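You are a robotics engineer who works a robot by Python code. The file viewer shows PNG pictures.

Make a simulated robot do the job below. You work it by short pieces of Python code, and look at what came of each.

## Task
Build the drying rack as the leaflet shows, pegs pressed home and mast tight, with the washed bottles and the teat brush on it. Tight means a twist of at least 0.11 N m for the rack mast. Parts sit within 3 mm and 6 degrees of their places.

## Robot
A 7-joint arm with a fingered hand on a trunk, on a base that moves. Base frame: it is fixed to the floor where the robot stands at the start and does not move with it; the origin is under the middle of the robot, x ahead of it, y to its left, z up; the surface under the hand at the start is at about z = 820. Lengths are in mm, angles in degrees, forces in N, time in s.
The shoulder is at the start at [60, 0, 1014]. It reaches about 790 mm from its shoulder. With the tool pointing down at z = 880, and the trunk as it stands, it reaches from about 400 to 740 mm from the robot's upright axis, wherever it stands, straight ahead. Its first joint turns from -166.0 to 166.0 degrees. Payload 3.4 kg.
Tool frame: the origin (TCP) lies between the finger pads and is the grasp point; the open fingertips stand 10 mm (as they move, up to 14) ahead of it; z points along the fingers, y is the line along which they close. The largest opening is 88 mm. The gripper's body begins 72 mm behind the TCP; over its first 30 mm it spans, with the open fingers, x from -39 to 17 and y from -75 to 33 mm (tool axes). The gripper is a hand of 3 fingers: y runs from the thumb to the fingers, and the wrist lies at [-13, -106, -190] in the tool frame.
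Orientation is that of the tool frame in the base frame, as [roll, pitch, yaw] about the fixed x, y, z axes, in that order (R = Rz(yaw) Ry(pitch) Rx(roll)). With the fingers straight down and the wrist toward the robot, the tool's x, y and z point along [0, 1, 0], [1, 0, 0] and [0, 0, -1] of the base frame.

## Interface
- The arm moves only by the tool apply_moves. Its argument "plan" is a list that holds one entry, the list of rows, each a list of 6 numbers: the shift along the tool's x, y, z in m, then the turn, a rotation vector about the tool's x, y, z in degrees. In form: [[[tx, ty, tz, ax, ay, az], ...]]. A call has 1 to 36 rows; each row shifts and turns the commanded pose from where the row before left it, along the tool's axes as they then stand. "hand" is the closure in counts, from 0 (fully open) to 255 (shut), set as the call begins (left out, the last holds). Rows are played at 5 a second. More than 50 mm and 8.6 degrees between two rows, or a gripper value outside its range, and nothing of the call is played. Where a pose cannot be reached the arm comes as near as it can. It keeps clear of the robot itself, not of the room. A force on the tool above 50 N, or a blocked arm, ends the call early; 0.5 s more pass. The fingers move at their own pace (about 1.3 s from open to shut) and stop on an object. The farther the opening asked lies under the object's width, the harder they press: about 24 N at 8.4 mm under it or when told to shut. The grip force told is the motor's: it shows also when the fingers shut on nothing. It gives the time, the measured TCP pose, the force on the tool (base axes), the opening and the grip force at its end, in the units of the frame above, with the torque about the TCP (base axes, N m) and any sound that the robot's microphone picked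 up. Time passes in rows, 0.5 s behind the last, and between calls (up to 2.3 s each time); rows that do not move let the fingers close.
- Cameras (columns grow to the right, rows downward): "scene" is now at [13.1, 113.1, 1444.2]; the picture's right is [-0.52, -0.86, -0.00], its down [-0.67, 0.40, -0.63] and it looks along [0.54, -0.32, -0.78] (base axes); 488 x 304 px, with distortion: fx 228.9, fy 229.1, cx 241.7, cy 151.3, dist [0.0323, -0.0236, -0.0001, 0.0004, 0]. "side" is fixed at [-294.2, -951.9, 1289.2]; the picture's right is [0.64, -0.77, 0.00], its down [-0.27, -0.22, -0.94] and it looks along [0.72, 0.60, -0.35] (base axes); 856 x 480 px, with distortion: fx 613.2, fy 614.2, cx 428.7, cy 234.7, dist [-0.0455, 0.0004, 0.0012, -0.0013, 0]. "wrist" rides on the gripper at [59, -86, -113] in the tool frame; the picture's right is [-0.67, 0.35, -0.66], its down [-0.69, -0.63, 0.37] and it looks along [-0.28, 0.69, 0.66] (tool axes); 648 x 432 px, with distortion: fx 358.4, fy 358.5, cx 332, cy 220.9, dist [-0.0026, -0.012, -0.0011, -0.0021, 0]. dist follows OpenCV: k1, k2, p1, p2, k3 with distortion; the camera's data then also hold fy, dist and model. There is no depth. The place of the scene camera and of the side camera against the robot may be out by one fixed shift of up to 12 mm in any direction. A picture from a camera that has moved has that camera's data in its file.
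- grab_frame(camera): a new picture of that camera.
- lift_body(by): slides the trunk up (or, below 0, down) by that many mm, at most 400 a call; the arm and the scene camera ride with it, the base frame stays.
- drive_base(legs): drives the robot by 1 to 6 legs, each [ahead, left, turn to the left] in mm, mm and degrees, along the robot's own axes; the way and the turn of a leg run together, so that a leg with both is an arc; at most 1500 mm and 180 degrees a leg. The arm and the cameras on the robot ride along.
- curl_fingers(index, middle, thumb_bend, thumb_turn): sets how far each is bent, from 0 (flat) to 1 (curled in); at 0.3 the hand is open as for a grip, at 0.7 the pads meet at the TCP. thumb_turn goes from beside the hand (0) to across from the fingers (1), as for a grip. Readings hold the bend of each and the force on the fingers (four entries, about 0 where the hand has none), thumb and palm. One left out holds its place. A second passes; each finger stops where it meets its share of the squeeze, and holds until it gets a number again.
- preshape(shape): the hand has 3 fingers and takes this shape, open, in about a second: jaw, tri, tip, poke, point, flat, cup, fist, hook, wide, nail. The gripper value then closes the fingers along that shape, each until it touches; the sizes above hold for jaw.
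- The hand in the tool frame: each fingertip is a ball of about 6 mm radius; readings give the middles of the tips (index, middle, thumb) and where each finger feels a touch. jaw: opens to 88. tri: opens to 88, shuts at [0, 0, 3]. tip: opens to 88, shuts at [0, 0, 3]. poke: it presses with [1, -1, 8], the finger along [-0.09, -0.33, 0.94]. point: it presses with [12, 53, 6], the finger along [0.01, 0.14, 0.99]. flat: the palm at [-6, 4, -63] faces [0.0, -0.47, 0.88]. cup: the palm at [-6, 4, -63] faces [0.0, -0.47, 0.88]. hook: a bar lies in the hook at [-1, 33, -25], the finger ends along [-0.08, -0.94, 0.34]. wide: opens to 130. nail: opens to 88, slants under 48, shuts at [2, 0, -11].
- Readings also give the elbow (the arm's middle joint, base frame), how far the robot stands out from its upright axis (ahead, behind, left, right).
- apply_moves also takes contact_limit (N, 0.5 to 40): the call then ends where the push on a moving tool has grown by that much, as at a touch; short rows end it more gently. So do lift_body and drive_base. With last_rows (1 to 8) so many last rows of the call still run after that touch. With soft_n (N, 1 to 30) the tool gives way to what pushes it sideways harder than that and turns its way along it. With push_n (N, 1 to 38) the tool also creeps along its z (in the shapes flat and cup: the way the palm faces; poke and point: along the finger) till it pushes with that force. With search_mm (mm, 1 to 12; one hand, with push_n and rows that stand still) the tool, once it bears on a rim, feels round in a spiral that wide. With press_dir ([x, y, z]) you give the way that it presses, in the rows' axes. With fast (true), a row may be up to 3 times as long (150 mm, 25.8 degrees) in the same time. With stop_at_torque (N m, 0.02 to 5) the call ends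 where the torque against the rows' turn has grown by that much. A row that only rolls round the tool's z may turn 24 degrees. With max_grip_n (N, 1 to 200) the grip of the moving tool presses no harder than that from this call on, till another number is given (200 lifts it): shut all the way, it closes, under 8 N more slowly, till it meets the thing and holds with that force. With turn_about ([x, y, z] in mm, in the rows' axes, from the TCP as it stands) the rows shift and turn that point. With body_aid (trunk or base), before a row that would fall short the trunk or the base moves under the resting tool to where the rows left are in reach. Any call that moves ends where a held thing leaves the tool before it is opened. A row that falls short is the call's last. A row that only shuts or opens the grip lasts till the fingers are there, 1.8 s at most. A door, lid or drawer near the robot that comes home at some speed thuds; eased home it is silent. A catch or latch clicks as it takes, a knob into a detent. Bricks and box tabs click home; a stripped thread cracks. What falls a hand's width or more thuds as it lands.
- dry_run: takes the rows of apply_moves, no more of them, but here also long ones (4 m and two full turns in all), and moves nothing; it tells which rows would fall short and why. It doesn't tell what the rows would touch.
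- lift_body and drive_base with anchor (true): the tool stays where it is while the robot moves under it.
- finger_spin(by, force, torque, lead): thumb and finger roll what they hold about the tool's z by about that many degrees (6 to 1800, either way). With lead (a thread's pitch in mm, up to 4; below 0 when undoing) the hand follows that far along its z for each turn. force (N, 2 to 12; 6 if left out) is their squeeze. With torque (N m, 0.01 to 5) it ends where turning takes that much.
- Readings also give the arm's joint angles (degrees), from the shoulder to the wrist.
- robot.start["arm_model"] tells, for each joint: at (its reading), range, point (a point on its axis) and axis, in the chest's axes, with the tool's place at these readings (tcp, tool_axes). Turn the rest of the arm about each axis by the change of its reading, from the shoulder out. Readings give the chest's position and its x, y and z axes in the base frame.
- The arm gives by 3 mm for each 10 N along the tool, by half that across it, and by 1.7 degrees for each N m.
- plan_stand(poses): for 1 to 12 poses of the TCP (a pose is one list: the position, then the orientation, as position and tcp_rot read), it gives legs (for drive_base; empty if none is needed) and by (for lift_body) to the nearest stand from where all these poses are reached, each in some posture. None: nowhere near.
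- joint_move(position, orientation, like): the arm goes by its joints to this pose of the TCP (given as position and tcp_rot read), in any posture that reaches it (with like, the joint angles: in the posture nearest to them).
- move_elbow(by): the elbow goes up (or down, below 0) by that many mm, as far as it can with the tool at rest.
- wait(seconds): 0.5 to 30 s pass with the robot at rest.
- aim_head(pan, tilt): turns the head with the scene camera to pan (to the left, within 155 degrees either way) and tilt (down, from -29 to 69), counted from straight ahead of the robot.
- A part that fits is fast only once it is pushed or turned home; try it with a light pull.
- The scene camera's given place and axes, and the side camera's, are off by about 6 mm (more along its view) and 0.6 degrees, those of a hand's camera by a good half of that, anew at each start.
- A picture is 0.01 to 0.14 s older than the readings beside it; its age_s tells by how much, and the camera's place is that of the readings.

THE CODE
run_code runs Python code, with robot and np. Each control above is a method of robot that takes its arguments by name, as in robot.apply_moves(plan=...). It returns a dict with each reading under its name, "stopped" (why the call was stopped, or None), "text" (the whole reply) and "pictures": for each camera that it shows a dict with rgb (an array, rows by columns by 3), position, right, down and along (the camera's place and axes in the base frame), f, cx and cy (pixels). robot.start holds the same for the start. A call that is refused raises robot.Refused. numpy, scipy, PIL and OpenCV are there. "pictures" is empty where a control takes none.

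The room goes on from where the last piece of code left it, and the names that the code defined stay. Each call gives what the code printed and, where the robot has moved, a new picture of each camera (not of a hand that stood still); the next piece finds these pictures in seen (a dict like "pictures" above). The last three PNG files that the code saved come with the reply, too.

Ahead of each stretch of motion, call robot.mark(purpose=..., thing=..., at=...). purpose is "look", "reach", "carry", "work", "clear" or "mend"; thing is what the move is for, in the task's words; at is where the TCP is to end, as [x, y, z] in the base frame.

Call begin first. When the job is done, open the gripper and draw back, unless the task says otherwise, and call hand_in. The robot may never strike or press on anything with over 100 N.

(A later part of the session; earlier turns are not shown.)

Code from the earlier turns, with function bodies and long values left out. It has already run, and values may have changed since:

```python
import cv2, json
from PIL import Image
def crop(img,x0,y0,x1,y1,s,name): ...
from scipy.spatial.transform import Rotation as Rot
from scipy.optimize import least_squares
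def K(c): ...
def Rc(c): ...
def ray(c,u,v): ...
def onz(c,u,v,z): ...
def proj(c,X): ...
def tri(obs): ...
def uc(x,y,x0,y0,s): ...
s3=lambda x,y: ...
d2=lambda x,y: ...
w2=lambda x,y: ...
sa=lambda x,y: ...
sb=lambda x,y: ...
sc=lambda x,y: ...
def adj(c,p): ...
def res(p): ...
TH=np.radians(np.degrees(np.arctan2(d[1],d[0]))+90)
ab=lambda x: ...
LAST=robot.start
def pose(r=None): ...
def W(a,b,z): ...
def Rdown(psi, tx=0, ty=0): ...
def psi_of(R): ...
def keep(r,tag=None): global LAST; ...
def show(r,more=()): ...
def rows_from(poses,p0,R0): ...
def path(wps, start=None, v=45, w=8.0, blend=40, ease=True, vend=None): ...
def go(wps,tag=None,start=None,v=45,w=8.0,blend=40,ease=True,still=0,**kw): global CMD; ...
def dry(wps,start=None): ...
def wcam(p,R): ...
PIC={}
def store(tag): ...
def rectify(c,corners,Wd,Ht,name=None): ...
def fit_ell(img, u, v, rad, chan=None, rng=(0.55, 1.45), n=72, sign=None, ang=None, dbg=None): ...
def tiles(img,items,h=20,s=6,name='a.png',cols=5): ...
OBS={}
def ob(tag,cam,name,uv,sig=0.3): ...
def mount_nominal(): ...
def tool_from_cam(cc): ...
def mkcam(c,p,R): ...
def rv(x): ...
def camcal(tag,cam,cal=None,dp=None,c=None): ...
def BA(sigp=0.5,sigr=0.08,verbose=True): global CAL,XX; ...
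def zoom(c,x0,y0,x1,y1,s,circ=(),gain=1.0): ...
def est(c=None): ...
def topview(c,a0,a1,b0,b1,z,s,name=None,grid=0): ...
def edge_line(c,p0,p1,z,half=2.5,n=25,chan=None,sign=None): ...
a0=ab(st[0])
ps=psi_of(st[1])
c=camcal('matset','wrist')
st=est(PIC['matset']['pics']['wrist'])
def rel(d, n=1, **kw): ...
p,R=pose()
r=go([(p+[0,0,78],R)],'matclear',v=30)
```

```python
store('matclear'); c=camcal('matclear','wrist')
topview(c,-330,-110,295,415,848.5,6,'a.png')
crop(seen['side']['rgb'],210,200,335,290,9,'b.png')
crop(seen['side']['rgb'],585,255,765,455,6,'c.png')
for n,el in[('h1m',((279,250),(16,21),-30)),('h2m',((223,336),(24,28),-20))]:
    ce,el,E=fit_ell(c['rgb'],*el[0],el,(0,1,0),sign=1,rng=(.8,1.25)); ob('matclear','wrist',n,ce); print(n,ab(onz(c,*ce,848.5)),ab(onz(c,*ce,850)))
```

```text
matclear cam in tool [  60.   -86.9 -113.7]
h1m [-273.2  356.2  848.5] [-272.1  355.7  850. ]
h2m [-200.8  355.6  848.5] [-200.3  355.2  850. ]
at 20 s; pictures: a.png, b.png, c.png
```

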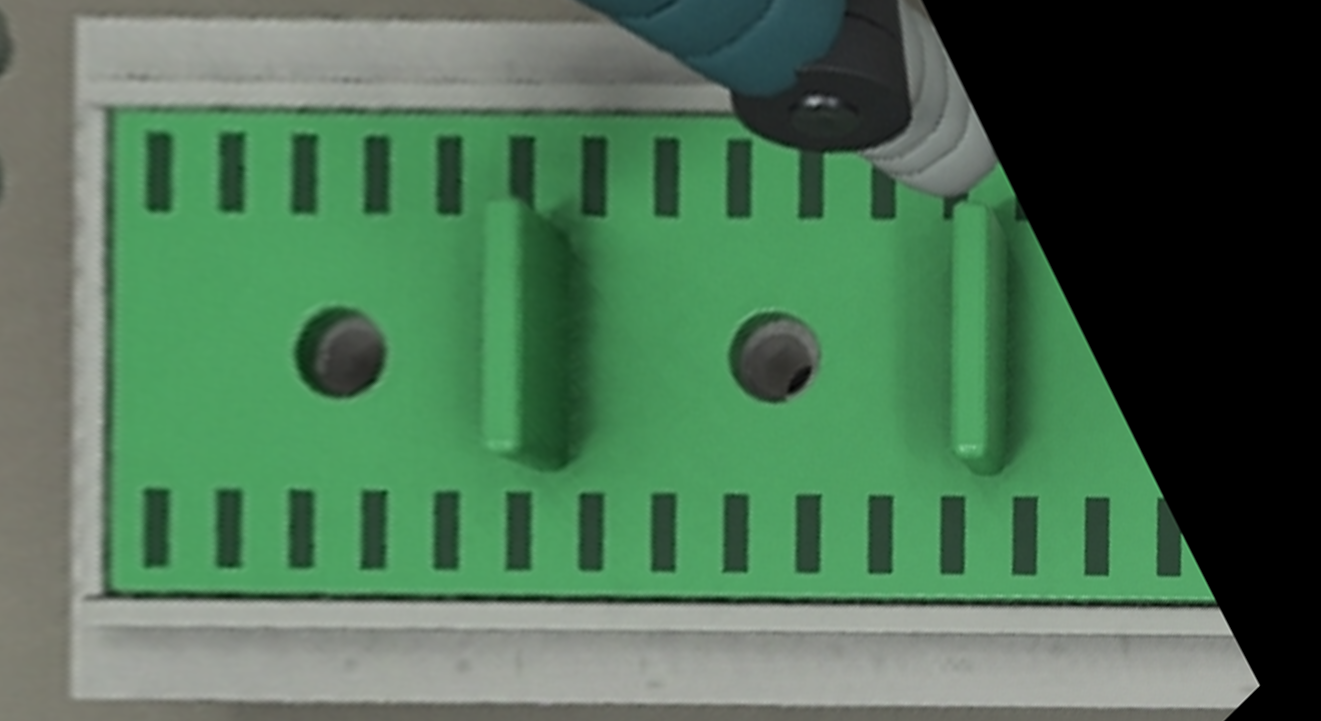

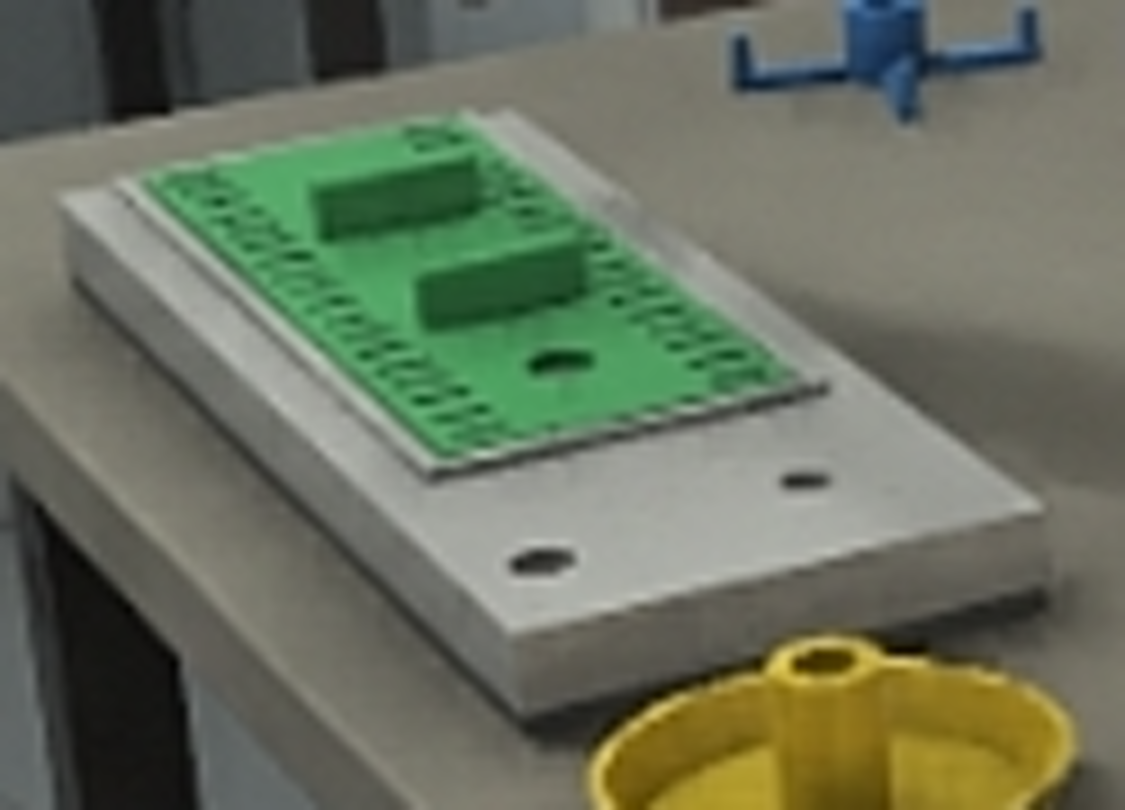

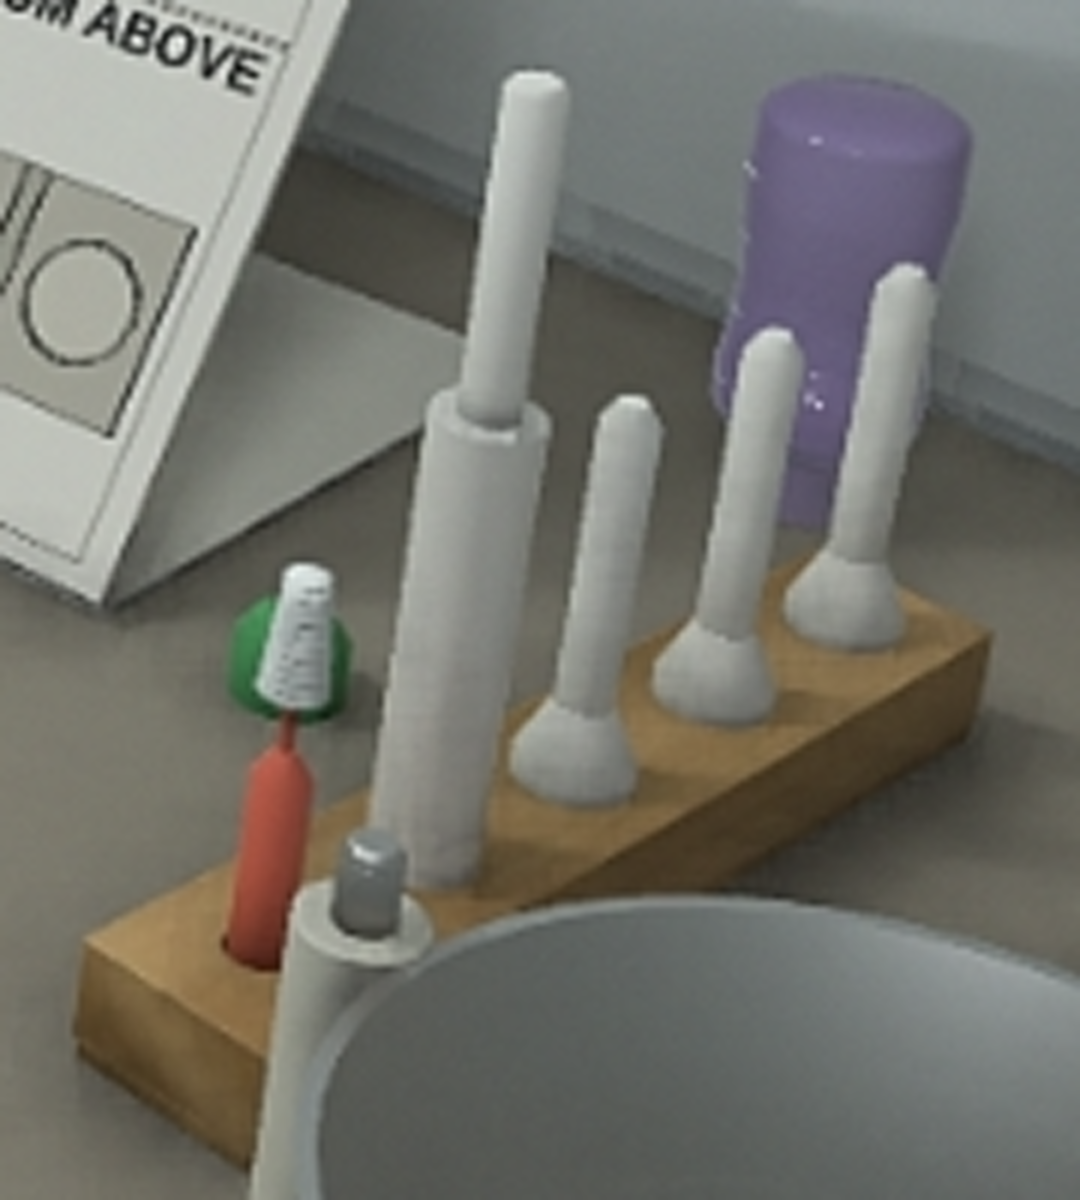

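```python
for k in list(OBS):
    if k[2] in('p1bell','p2bell','p3bell','p2top','p3top','masttop'): del OBS[k]
for n,p in dict(p1top=(634,403),p2top=(775,334),p3top=(908,270),masttop=(536,82),mastsh=(491,415),brtop=(309,573),p1b=(573,768),p2b=(714,688),p3b=(845,616),mastb=(425,858),brb=(264,950)).items(): ob('matclear','side',n,uc(*p,585,255,6),.5)
for n,p in dict(p3top=(236,435),p2top=(291,482),p1top=(347,533),masttop=(501,438),brtop=(470,643),p3b=(178,556),p2b=(227,603),p1b=(280,655),mastb=(332,705),brb=(390,762),cap=(127,690)).items(): ob('way1','scene',n,uc(*p,340,0,7),.5)
for n,p in dict(p3b=(966,737),p2b=(953,779),p1b=(938,828)).items(): ob('start','wrist',n,uc(*p,0,0,2),.8)
BA()
for n in['p1top','p2top','p3top','masttop','brtop','p1b','p2b','p3b','mastb','brb','cap','L2TR','L2BR','L2BL','dishtop','crosstop']: print(n,ab(XX[n]))
D=camcal('matclear','side')
def on_axis(c,u,v,xy):
    o,d=ray(c,u,v); t=((xy[:2]-o[:2])@d[:2])/(d[:2]@d[:2]); return o+d*t
print('mast shoulder',on_axis(D,*uc(491,415,585,255,6),XX['masttop']),'brush handle top',on_axis(D,*uc(284,765,585,255,6),XX['brtop']),'bell top',on_axis(D,*uc(587,700,585,255,6),XX['p1top']))
AM=robot.start['arm_model']; q0=np.array(AM['at']); PT=np.array(AM['point']); AX=np.array(AM['axis']); AX/=np.linalg.norm(AX,axis=1)[:,None]; RG=np.array(AM['range'])
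def fk(q):
    R=np.eye(3);t=np.zeros(3);J=[]
    for i in range(7):
        J.append(R@PT[i]+t); Ri=Rot.from_rotvec(AX[i]*np.radians(q[i]-q0[i])).as_matrix(); t=R@(PT[i]-Ri@PT[i])+t; R=R@Ri
    return R@np.array(AM['tcp'])+t,Rot.from_matrix(R@np.array(AM['tool_axes']).T),np.array(J)
def ik(p,R,stand,qi):
    a,b,z=stand; Rb=Rot.from_euler('z',TH); pc=Rb.inv().apply(p-W(a,b,z)); Rcx=Rb.inv()*R
    def f(q):
        x,Rx,_=fk(q); return np.r_[x-pc,np.degrees((Rx.inv()*Rcx).as_rotvec())*3,(q-qi)*0.003,q[2]*0.01]
    s=least_squares(f,np.clip(qi,RG[:,0]+.1,RG[:,1]-.1),bounds=(RG[:,0],RG[:,1])); return s.x,np.linalg.norm(s.fun[:3])
qi=np.array([0,30,0,80,0,50,0.])
for stand in[(340,42,1104)]:
  for n,a,b,z,ps in[('p1',636,590,920,-85),('p2',635,640,920,-60),('p3',635,692,920,-40),('p3up',635,692,960,-40),('h1',-274,356,915,62),('h1up',-274,356,960,62),('h2',-202,356,915,50),('h3',-130,355,915,40),('brush',636,487,875,-80),('hnear',-34,314,880,40),('mast',636,538,985,-45),('hfar',-44,376,990,40),('dish',66,331,845,30)]:
    q,e=ik(W(a,b,z),Rdown(ps),stand,qi); print(n,q,round(e,1))
```

```text
cost 14.7 n 77
wrist [2.78, -1.64, 1.77, 0.13, 0.15, 0.25] [1.38, 1.16, 1.25, 0.16, 0.19, 0.14]
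scene [-3.52, 3.72, 1.76, -0.05, 0.2, -0.18] [3.16, 3.62, 3.0, 0.26, 0.22, 0.18]
side [-3.0, 10.6, -6.9, 0.0, 0.08, 0.23] [4.08, 5.24, 4.44, 0.17, 0.25, 0.19]
p1top [633.1 588.7 934.8]
p2top [632.9 637.8 935.5]
p3top [632.4 688.4 935.5]
masttop [ 633.6  537.1 1016.8]
brtop [633.5 488.9 931.1]
p1b [634.3 587.4 851.7]
p2b [634.1 637.6 852.3]
p3b [634.4 687.  852.7]
mastb [635.2 538.1 850.5]
brb [635.6 488.6 850. ]
cap [553.7 601.7 831.1]
L2TR [ 495.1  738.5 1084.4]
L2BR [508.7 593.2 825.2]
L2BL [ 93.8 554.3 825.6]
dishtop [ 67.2 333.1 854.4]
crosstop [-366.5  534.4  842.7]
mast shoulder [ 341.2 -758.5  948.9] brush handle top [ 294.7 -744.4  890. ] bell top [ 390.8 -772.   867.1]
p1 [ 17.9  50.2  -7.   72.  -38.7  46.9  87.7] 0.0
p2 [ 20.   53.6  -6.6  65.8 -29.9  34.   58.6] 0.0
p3 [ 24.   64.4  -3.   45.9 -11.6  34.3  23.1] 0.0
p3up [ 24.2  61.   -2.6  44.5 -10.8  39.   21.5] 0.0
h1 [-67.   66.9   1.   42.3  -7.2  34.    9.7] 0.0
h1up [-67.   63.1   1.1  40.8  -6.5  39.3   8.8] 0.0
h2 [-68.2  48.3  -2.2  76.1 -24.2  21.7  37.1] 0.0
h3 [-69.3  36.5  -4.7  97.  -45.8  17.9  66.8] 0.0
brush [ 20.8  37.9  -9.4 104.8 -60.7  26.6 106. ] 0.0
hnear [-64.4  25.9   0.7 124.7  72.  -15.8 -51.2] 0.0
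mast [ 29.   26.   -5.1  98.7 -15.1  19.6  24.8] 0.0
hfar [-56.3  15.2   0.6 113.3 -33.9  18.6  46. ] 0.0
dish [-55.   24.9   0.8 140.1  40.  -24.5 -16.5] 0.0
at 20 s; pictures: none, as the robot has not moved
```

```python
robot.mark(purpose='reach',thing='first peg',at=[float(v) for v in W(633,589,905)])
r=keep(robot.lift_body(by=52)); show(r,['chest position','trunk travel left (down, up)'])
def leg_to(a,b,head=np.degrees(TH)):
    x,y,h=LAST['robot x, y, heading']; d=Rot.from_euler('z',-h,degrees=True).apply(W(a,b,0)-[x,y,0]); return [float(d[0]),float(d[1]),float(head-h)]
def stand():
    x,y,h=LAST['robot x, y, heading']; return ab(np.array([x,y,0]))[:2],h
l=leg_to(130,5); print(l)
r=keep(robot.drive_base(legs=[l])); show(r,['stands out']); print(stand())
if not r['stopped']:
    l=leg_to(342,42); l[2]=0.0 if abs(l[2])<1.5 else l[2]; print(l)
    r=keep(robot.drive_base(legs=[l])); show(r,['stands out','joint angles']); print(stand())
    r=keep(robot.aim_head(pan=8,tilt=50))
```

```text
t 21.1 stop: None | ab [-202.7  352.4  987.2] psi 89.5 z-axis [-0.1  0.2] F [0.1 0.6 0.4] T [-0.04, 0.01, 0.02] w 85.3 gf 0.0
   chest position [-1.2, 1.1, 1063.6]
   trunk travel left (down, up) [-540.0, 50.0]
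[-31.317154365696336, -125.42073295761837, -15.858152729140759]
t 22.5 stop: None | ab [ 30.2 381.  986.8] psi 72.9 z-axis [0.3 0.1] F [ 0.7 -0.2  0.5] T [-0.02, 0.02, 0.0] w 85.3 gf 0.1
   stands out [435.0, 275.0, 271.0, 277.0]
(array([126.9, -12.6]), -16.2)
[55.111976376082005, -214.93179059260902, 0.0]
t 24.3 stop: None | ab [245.9 435.7 986.9] psi 73.0 z-axis [0.3 0.1] F [ 1.1 -0.4 -1.3] T [0.01, 0.0, -0.02] w 85.3 gf 0.1
   stands out [435.0, 262.0, 261.0, 269.0]
   joint angles [-13.2, 1.1, -14.6, 123.0, 45.5, 54.3, -101.3]
(array([343.3,  44.3]), -16.2)
at 26 s; pictures: scene, wrist, side
```

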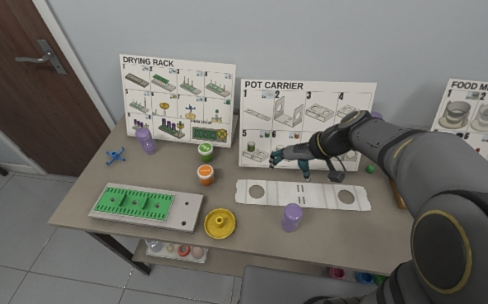

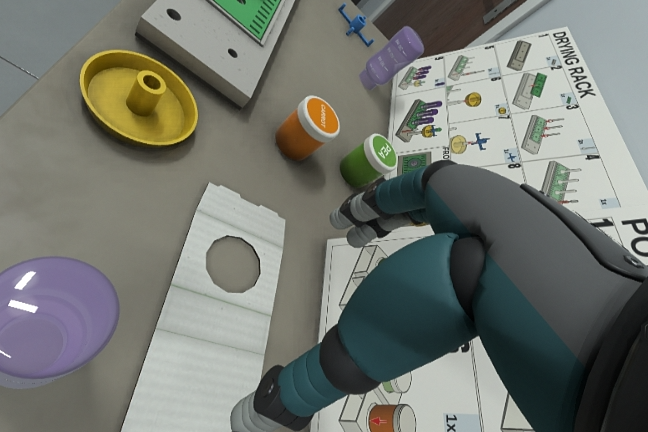

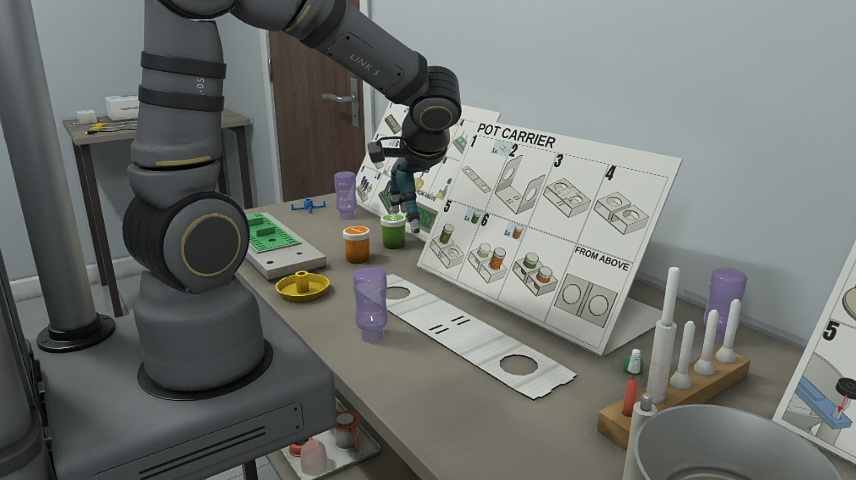

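```python
store('stand2'); c=camcal('stand2','wrist'); it=[]
for n,el in[('hfar',((232,53),(11,8),30)),('hnear',((173.5,15),(15,10),30)),('dishtop',((151,80.5),(15,11),35))]:
    ce,el,E=fit_ell(c['rgb'],*el[0],el,None,sign=1,rng=(.7,1.3)); it.append((ce,E)); print(n,ce,proj(c,XX[n])[0],ab(onz(c,*ce,XX[n][2])),ab(XX[n])); ob('stand2','wrist',n,ce)
tiles(c['rgb'],it,cols=3)
print('card1',proj(c,XX['card1']),'carrot',proj(c,XX['carrot']),'pea',proj(c,XX['pea']))
crop(c['rgb'],60,0,440,310,3,'b.png')
st=est(PIC['stand2']['pics']['wrist'])
wp=[(W(520,545,1000),Rdown(-45)),(W(600,597,975),Rdown(-80)),(W(633,590,958),Rdown(-85))]
dry(wp,st);
```

```text
stand2 cam in tool [  58.5  -85.7 -113.5]
hfar [232.3  52.7] [230.4  52.6] [-45.3 377.8 843.8] [-43.5 376.2 843.8]
hnear [173.4  14.2] [171.7  14. ] [-35.5 315.6 843.8] [-34.  314.5 843.8]
dishtop [151.4  81.8] [149.5  80. ] [ 67.8 334.9 854.4] [ 67.2 333.1 854.4]
card1 [[233.  262.6]] carrot [[321.  113.9]] pea [[383.  148.9]]
22 every row is in reach
fingertips at the last pose, as now bent (base frame): [[388.0, -821.0, 956.0], [373.0, -819.0, 954.0], [402.0, -723.0, 957.0]]
at 26 s; pictures: scene, wrist, side, a.png, b.png
```

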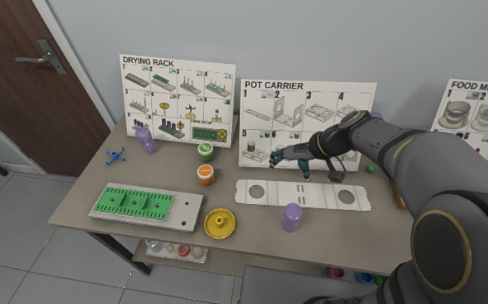

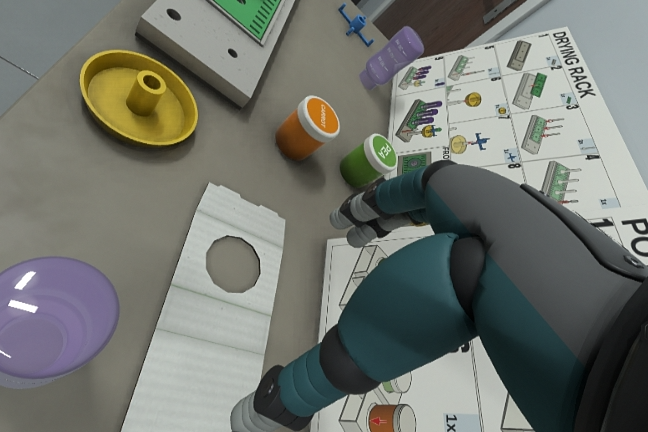

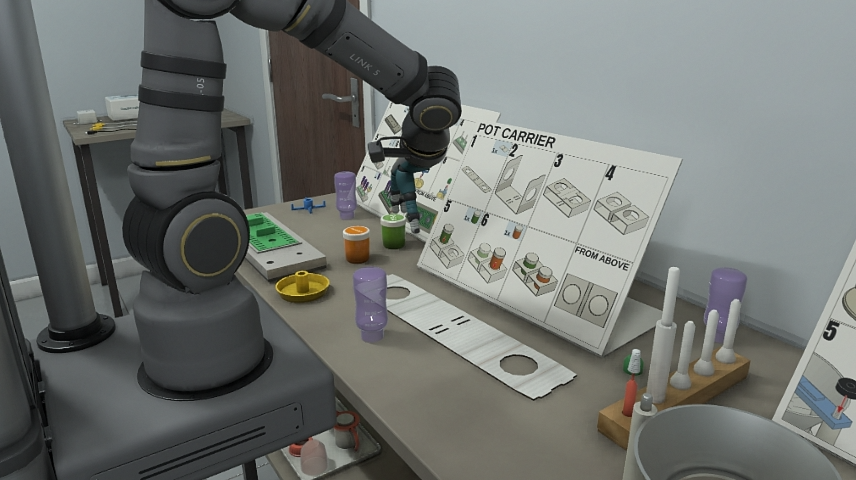

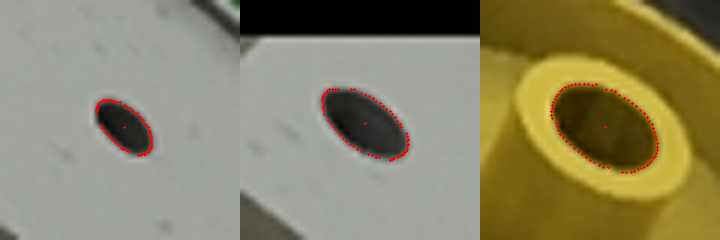

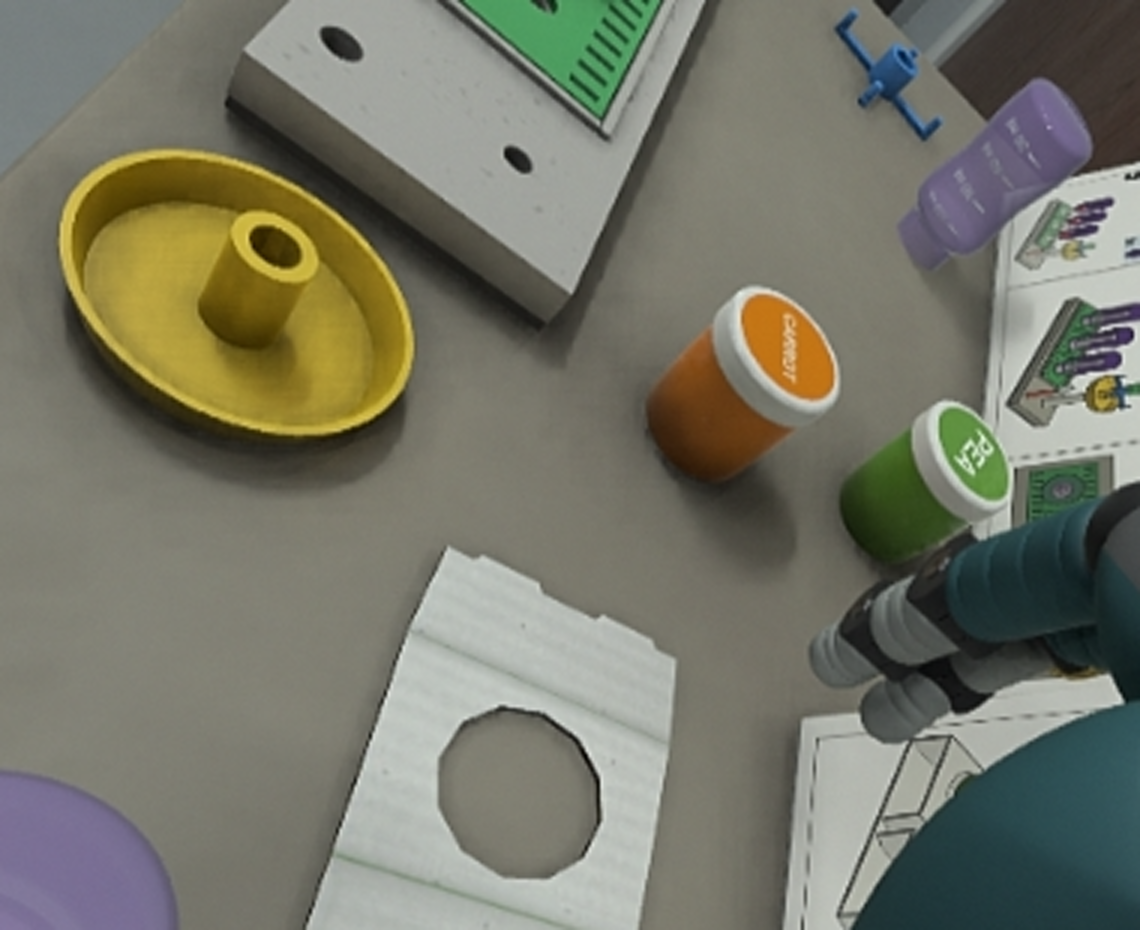

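```python
r=go(wp,'prep1',start=st,blend=45,still=1,hand=125,max_grip_n=200)
show(r,['joint angles','fingertips','elbow'])
```

```text
t 30.6 stop: None | ab [633. 590. 959.] psi -84.9 z-axis [-0.1 -0.4] F [ 0.2 -0.4  0.6] T [0.03, 0.02, -0.01] w 44.5 gf 0.1
t 30.6 stop: None | ab [633. 590. 959.] psi -84.9 z-axis [-0.1 -0.4] F [ 0.2 -0.4  0.6] T [0.03, 0.02, -0.01] w 44.5 gf 0.1
   joint angles [1.3, 46.9, -34.0, 69.3, -10.7, 51.6, 68.0]
   fingertips [[4.6, 28.1, 3.0], [-9.0, 27.8, 2.5], [-0.4, -29.1, 2.5]]
   elbow [196.8, -438.4, 1221.9]
at 31 s; pictures: scene, wrist, side
```

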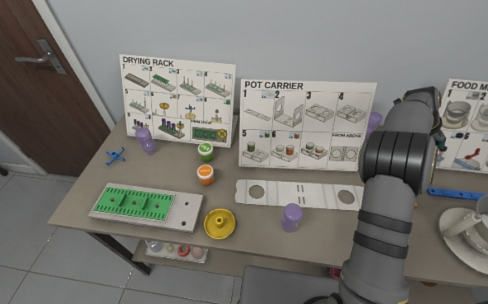

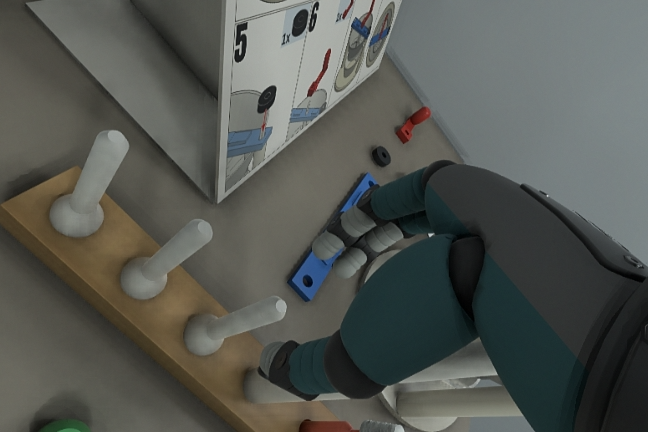

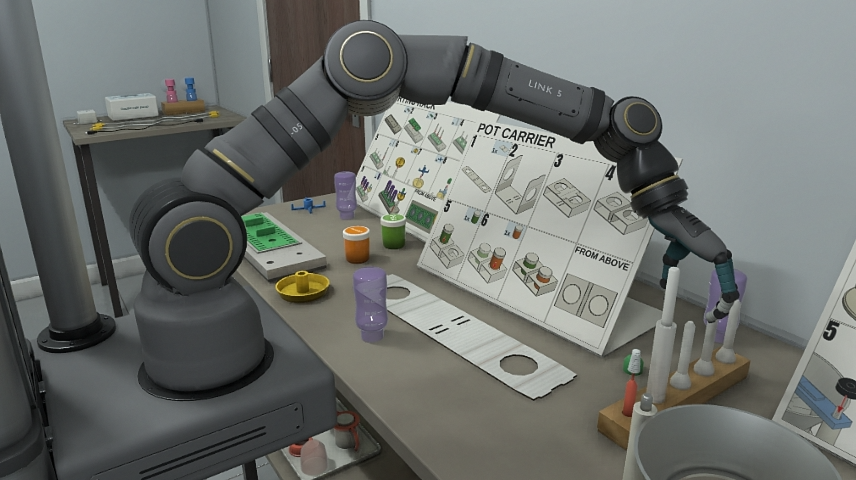

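```python
store('prep1'); c=camcal('prep1','wrist'); st=est(PIC['prep1']['pics']['wrist']); print(ab(st[0]))
def ring(x,r,n=40,R=None):
    t=np.linspace(0,2*np.pi,n); q=np.c_[r*np.cos(t),r*np.sin(t),0*t]
    return np.array(x)+(q if R is None else R.apply(q))
def overlay(c,x0,y0,x1,y1,s,curves=(),gain=1.,col=(255,0,0)):
    im=zoom(c,x0,y0,x1,y1,s,gain=gain)
    for cu in curves:
        uv=(proj(c,cu)-[x0,y0]+.5)*s; cv2.polylines(im,[(uv*8).astype(np.int32)],False,col,1,cv2.LINE_AA,3)
    return im
cur=[]
for n in '123':
    t=XX['p%stop'%n]; b=XX['p%sb'%n]; cur+=[ring(t,3.5),ring(t-[0,0,4],6),ring([b[0],b[1],851],12)]
Image.fromarray(overlay(c,30,115,320,370,4,cur,1.4)).save('a.png')
p,R=st; ci=[(p+R.apply(ft),6) for ft in LAST['fingertips']]
Image.fromarray(zoom(camcal('prep1','side'),640,250,760,400,7,ci)).save('b.png')
```

```text
prep1 cam in tool [  57.9  -85.1 -113.5]
[634.1 589.3 959.3]
at 31 s; pictures: a.png, b.png
```

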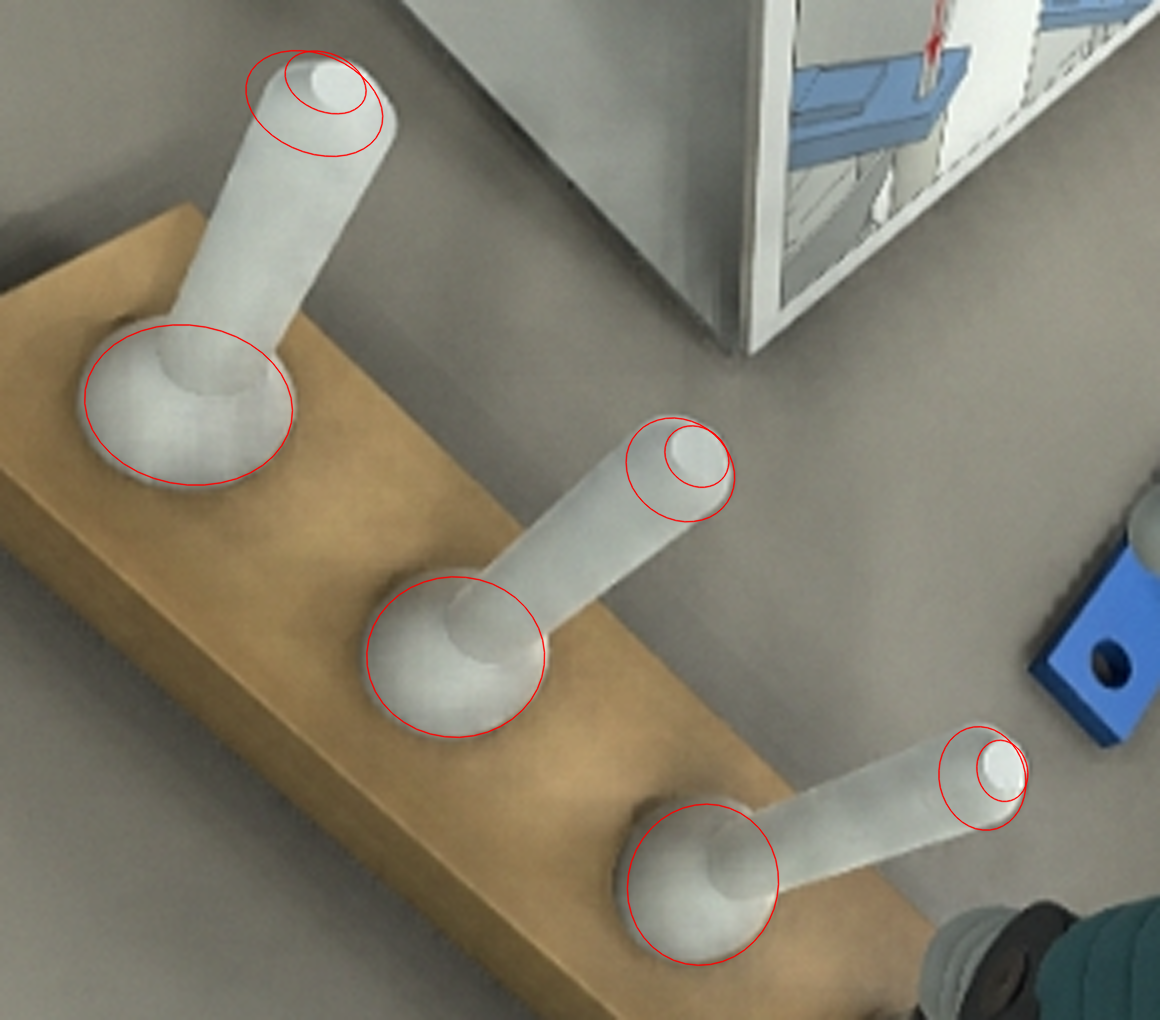

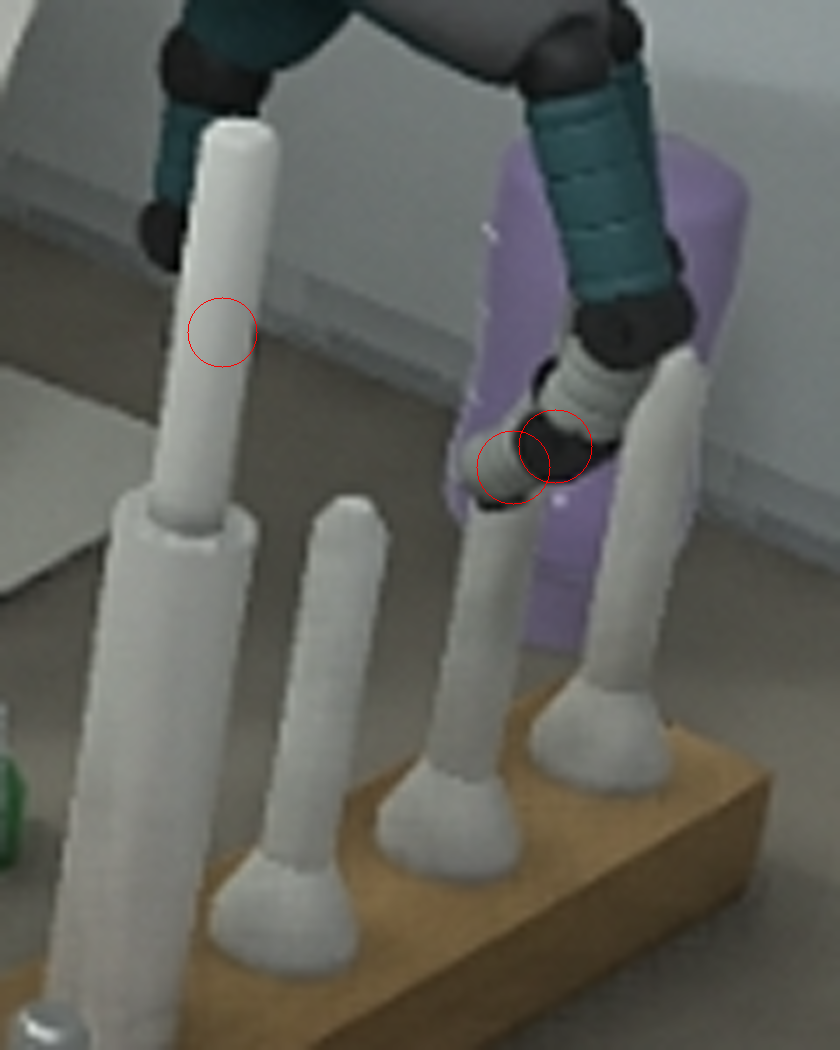

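```python
for n,p in dict(p1top=(1003,766),p2top=(698,453),p3top=(338,81),p1b=(699,881),p2b=(456,654),p3b=(188,402),).items(): ob('prep1','wrist',n,uc(*p,30,115,4),.35 if 'top' in n else .7)
ob('stand2','wrist','carrot',uc(789,347,60,0,3),.7); ob('stand2','wrist','pea',uc(973,452,60,0,3),.7); ob('stand2','wrist','card1',uc(519,793,60,0,3),.6); ob('stand2','wrist','crosstop',uc(905,58,60,0,3),.6)
BA()
for n in['p1top','p2top','p3top','p1b','p2b','p3b','h1','h2','h3','hfar','hnear']: print(n,ab(XX[n]))
pg=(XX['p1top']*.65+XX['p1b']*.35); R=Rdown(-85); g=pg-R.apply([-2,0.5,0]); g[2]=905; print(ab(g))
r=go([(g,R)],'p1down',start=st,v=20,contact_limit=None) if False else go([(g+[0,0,35],R),(g,R)],'p1down',start=st,v=18,blend=6)
r=keep(robot.apply_moves(plan=[[[0]*6]],hand=255),'p1grip'); show(r,['finger forces','fingertips'])
```

```text
cost 20.7 n 103
wrist [3.15, -2.13, 2.14, 0.15, 0.04, 0.2] [1.1, 0.92, 0.84, 0.11, 0.12, 0.11]
scene [-4.26, 3.88, 1.89, -0.04, 0.22, -0.17] [3.02, 3.49, 2.51, 0.25, 0.2, 0.14]
side [-2.31, 8.81, -5.96, 0.07, 0.2, 0.26] [3.1, 2.04, 3.47, 0.1, 0.21, 0.15]
p1top [634.2 589.1 934.6]
p2top [634.  638.2 935.1]
p3top [633.9 688.3 935.5]
p1b [634.6 588.5 850.6]
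p2b [634.4 638.3 851.3]
p3b [634.5 687.8 851.4]
h1 [-274.   355.9  844.2]
h2 [-201.8  355.6  844.2]
h3 [-129.9  355.   844.2]
hfar [-44.  376.4 844.2]
hnear [-34.7 314.5 844.2]
[633.7 590.8 905. ]
t 32.0 stop: None | ab [632.1 594.1 904.5] psi -84.7 z-axis [-0.1  0.2] F [-0.2  0.1 -0.8] T [0.0, -0.01, -0.01] w 44.5 gf 0.1
t 34.6 stop: None | ab [632.  594.1 904.3] psi -84.7 z-axis [-0.1  0.2] F [ 1.  -1.1  1.1] T [0.0, 0.01, 0.0] w 1.9 gf 16.4
   finger forces [0.0, 11.1, 0.1, 0.1, 16.8, 0.1]
   fingertips [[5.1, -3.0, 0.5], [-4.2, 9.1, 4.1], [0.9, -7.3, 1.9]]
   > touch: [-, [-4.4, 6.4, 3.6], [0.8, -5.4, 2.1]]
at 35 s; pictures: scene, wrist, side
```

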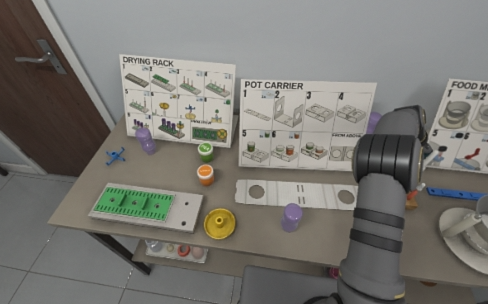

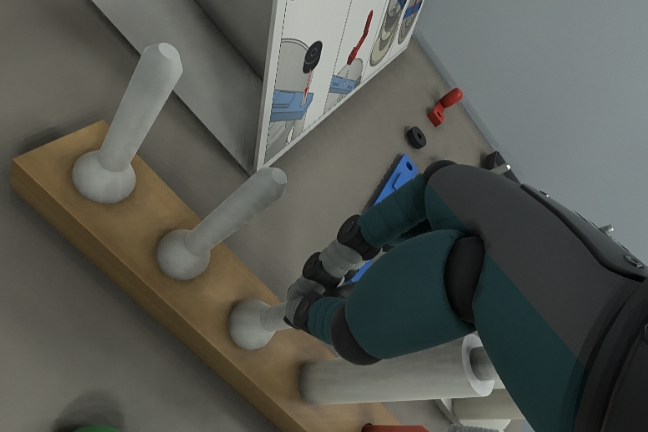

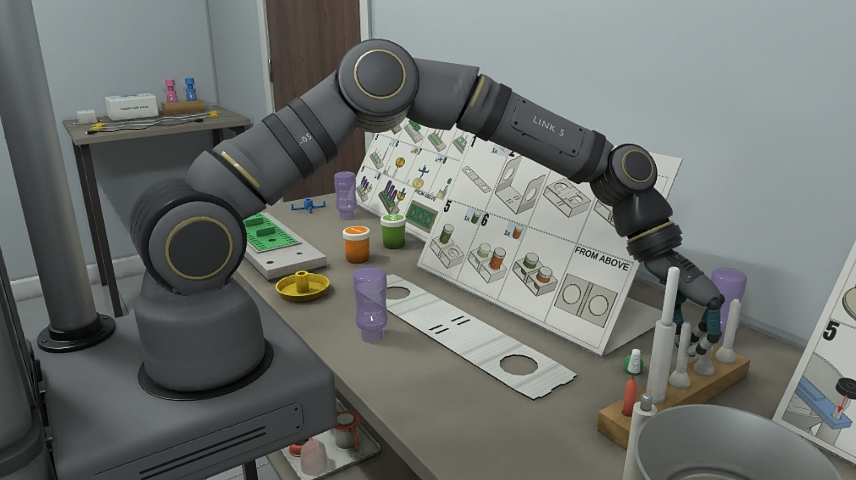

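```python
store('p1grip'); c=camcal('p1grip','wrist'); st=est(PIC['p1grip']['pics']['wrist']); print(ab(st[0]), ab(tool_from_cam(PIC['p1grip']['pics']['wrist'])[0])); print(LAST['text'])
p,R=st; ci=[(p+R.apply(ft),6) for ft in LAST['fingertips']]
print('peg in tool',R.inv().apply(pg-p))
cur=[]
for n in '123':
    t=XX['p%stop'%n]; b=XX['p%sb'%n]; cur+=[ring(t,3),ring([b[0],b[1],851],12.3)]
Image.fromarray(zoom(c,210,200,400,400,6,ci,1.6)).save('a.png')
Image.fromarray(zoom(camcal('p1grip','side'),645,280,755,400,9,ci,1.3)).save('b.png')
Image.fromarray(overlay(c,50,20,400,400,3,cur,1.4)).save('c.png')
```

```text
p1grip cam in tool [  58.2  -85.2 -112.7]
[632.7 593.3 904. ] [633.  592.9 903.8]
t: 34.6
position: [396.1, -771.7, 904.3]
tcp_rot: [-179.9, -0.2, -10.8]
contact_force: [-1.3, -0.7, 1.1]
mean force: [-0.01, -0.07, 0.07]
torque: [0.0, 0.01, 0.0]
grip_width: 1.9
grasp_force: 16.4
shape: jaw
bend: [0.73, 0.66, 0.68, 1.0]
finger forces: [0.0, 11.1, 0.1, 0.1, 16.8, 0.1]
fingertips: [[5.1, -3.0, 0.5], [-4.2, 9.1, 4.1], [0.9, -7.3, 1.9]]
touch: [-, [-4.4, 6.4, 3.6], [0.8, -5.4, 2.1]]
joint angles: [1.1, 52.3, -33.6, 71.5, -10.1, 44.9, 71.7]
elbow: [210.6, -443.6, 1201.9]
joints allow a turn about the tool's z of: [30.0, -130.0]
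trunk travel left (down, up): [-537.0, 53.0]
robot x, y, heading: [-52.4, -342.0, -16.2]
stands out: [618.0, 262.0, 261.0, 331.0]
chest position: [-54.8, -341.9, 1062.9]
chest axes: [[0.9604, -0.2785, 0.0], [0.2785, 0.9604, -0.0002], [0.0001, 0.0002, 1.0]]
head pan, tilt: [8.0, 50.0]
peg in tool [-4.5  1.3 -1.3]
at 35 s; pictures: a.png, b.png, c.png
```

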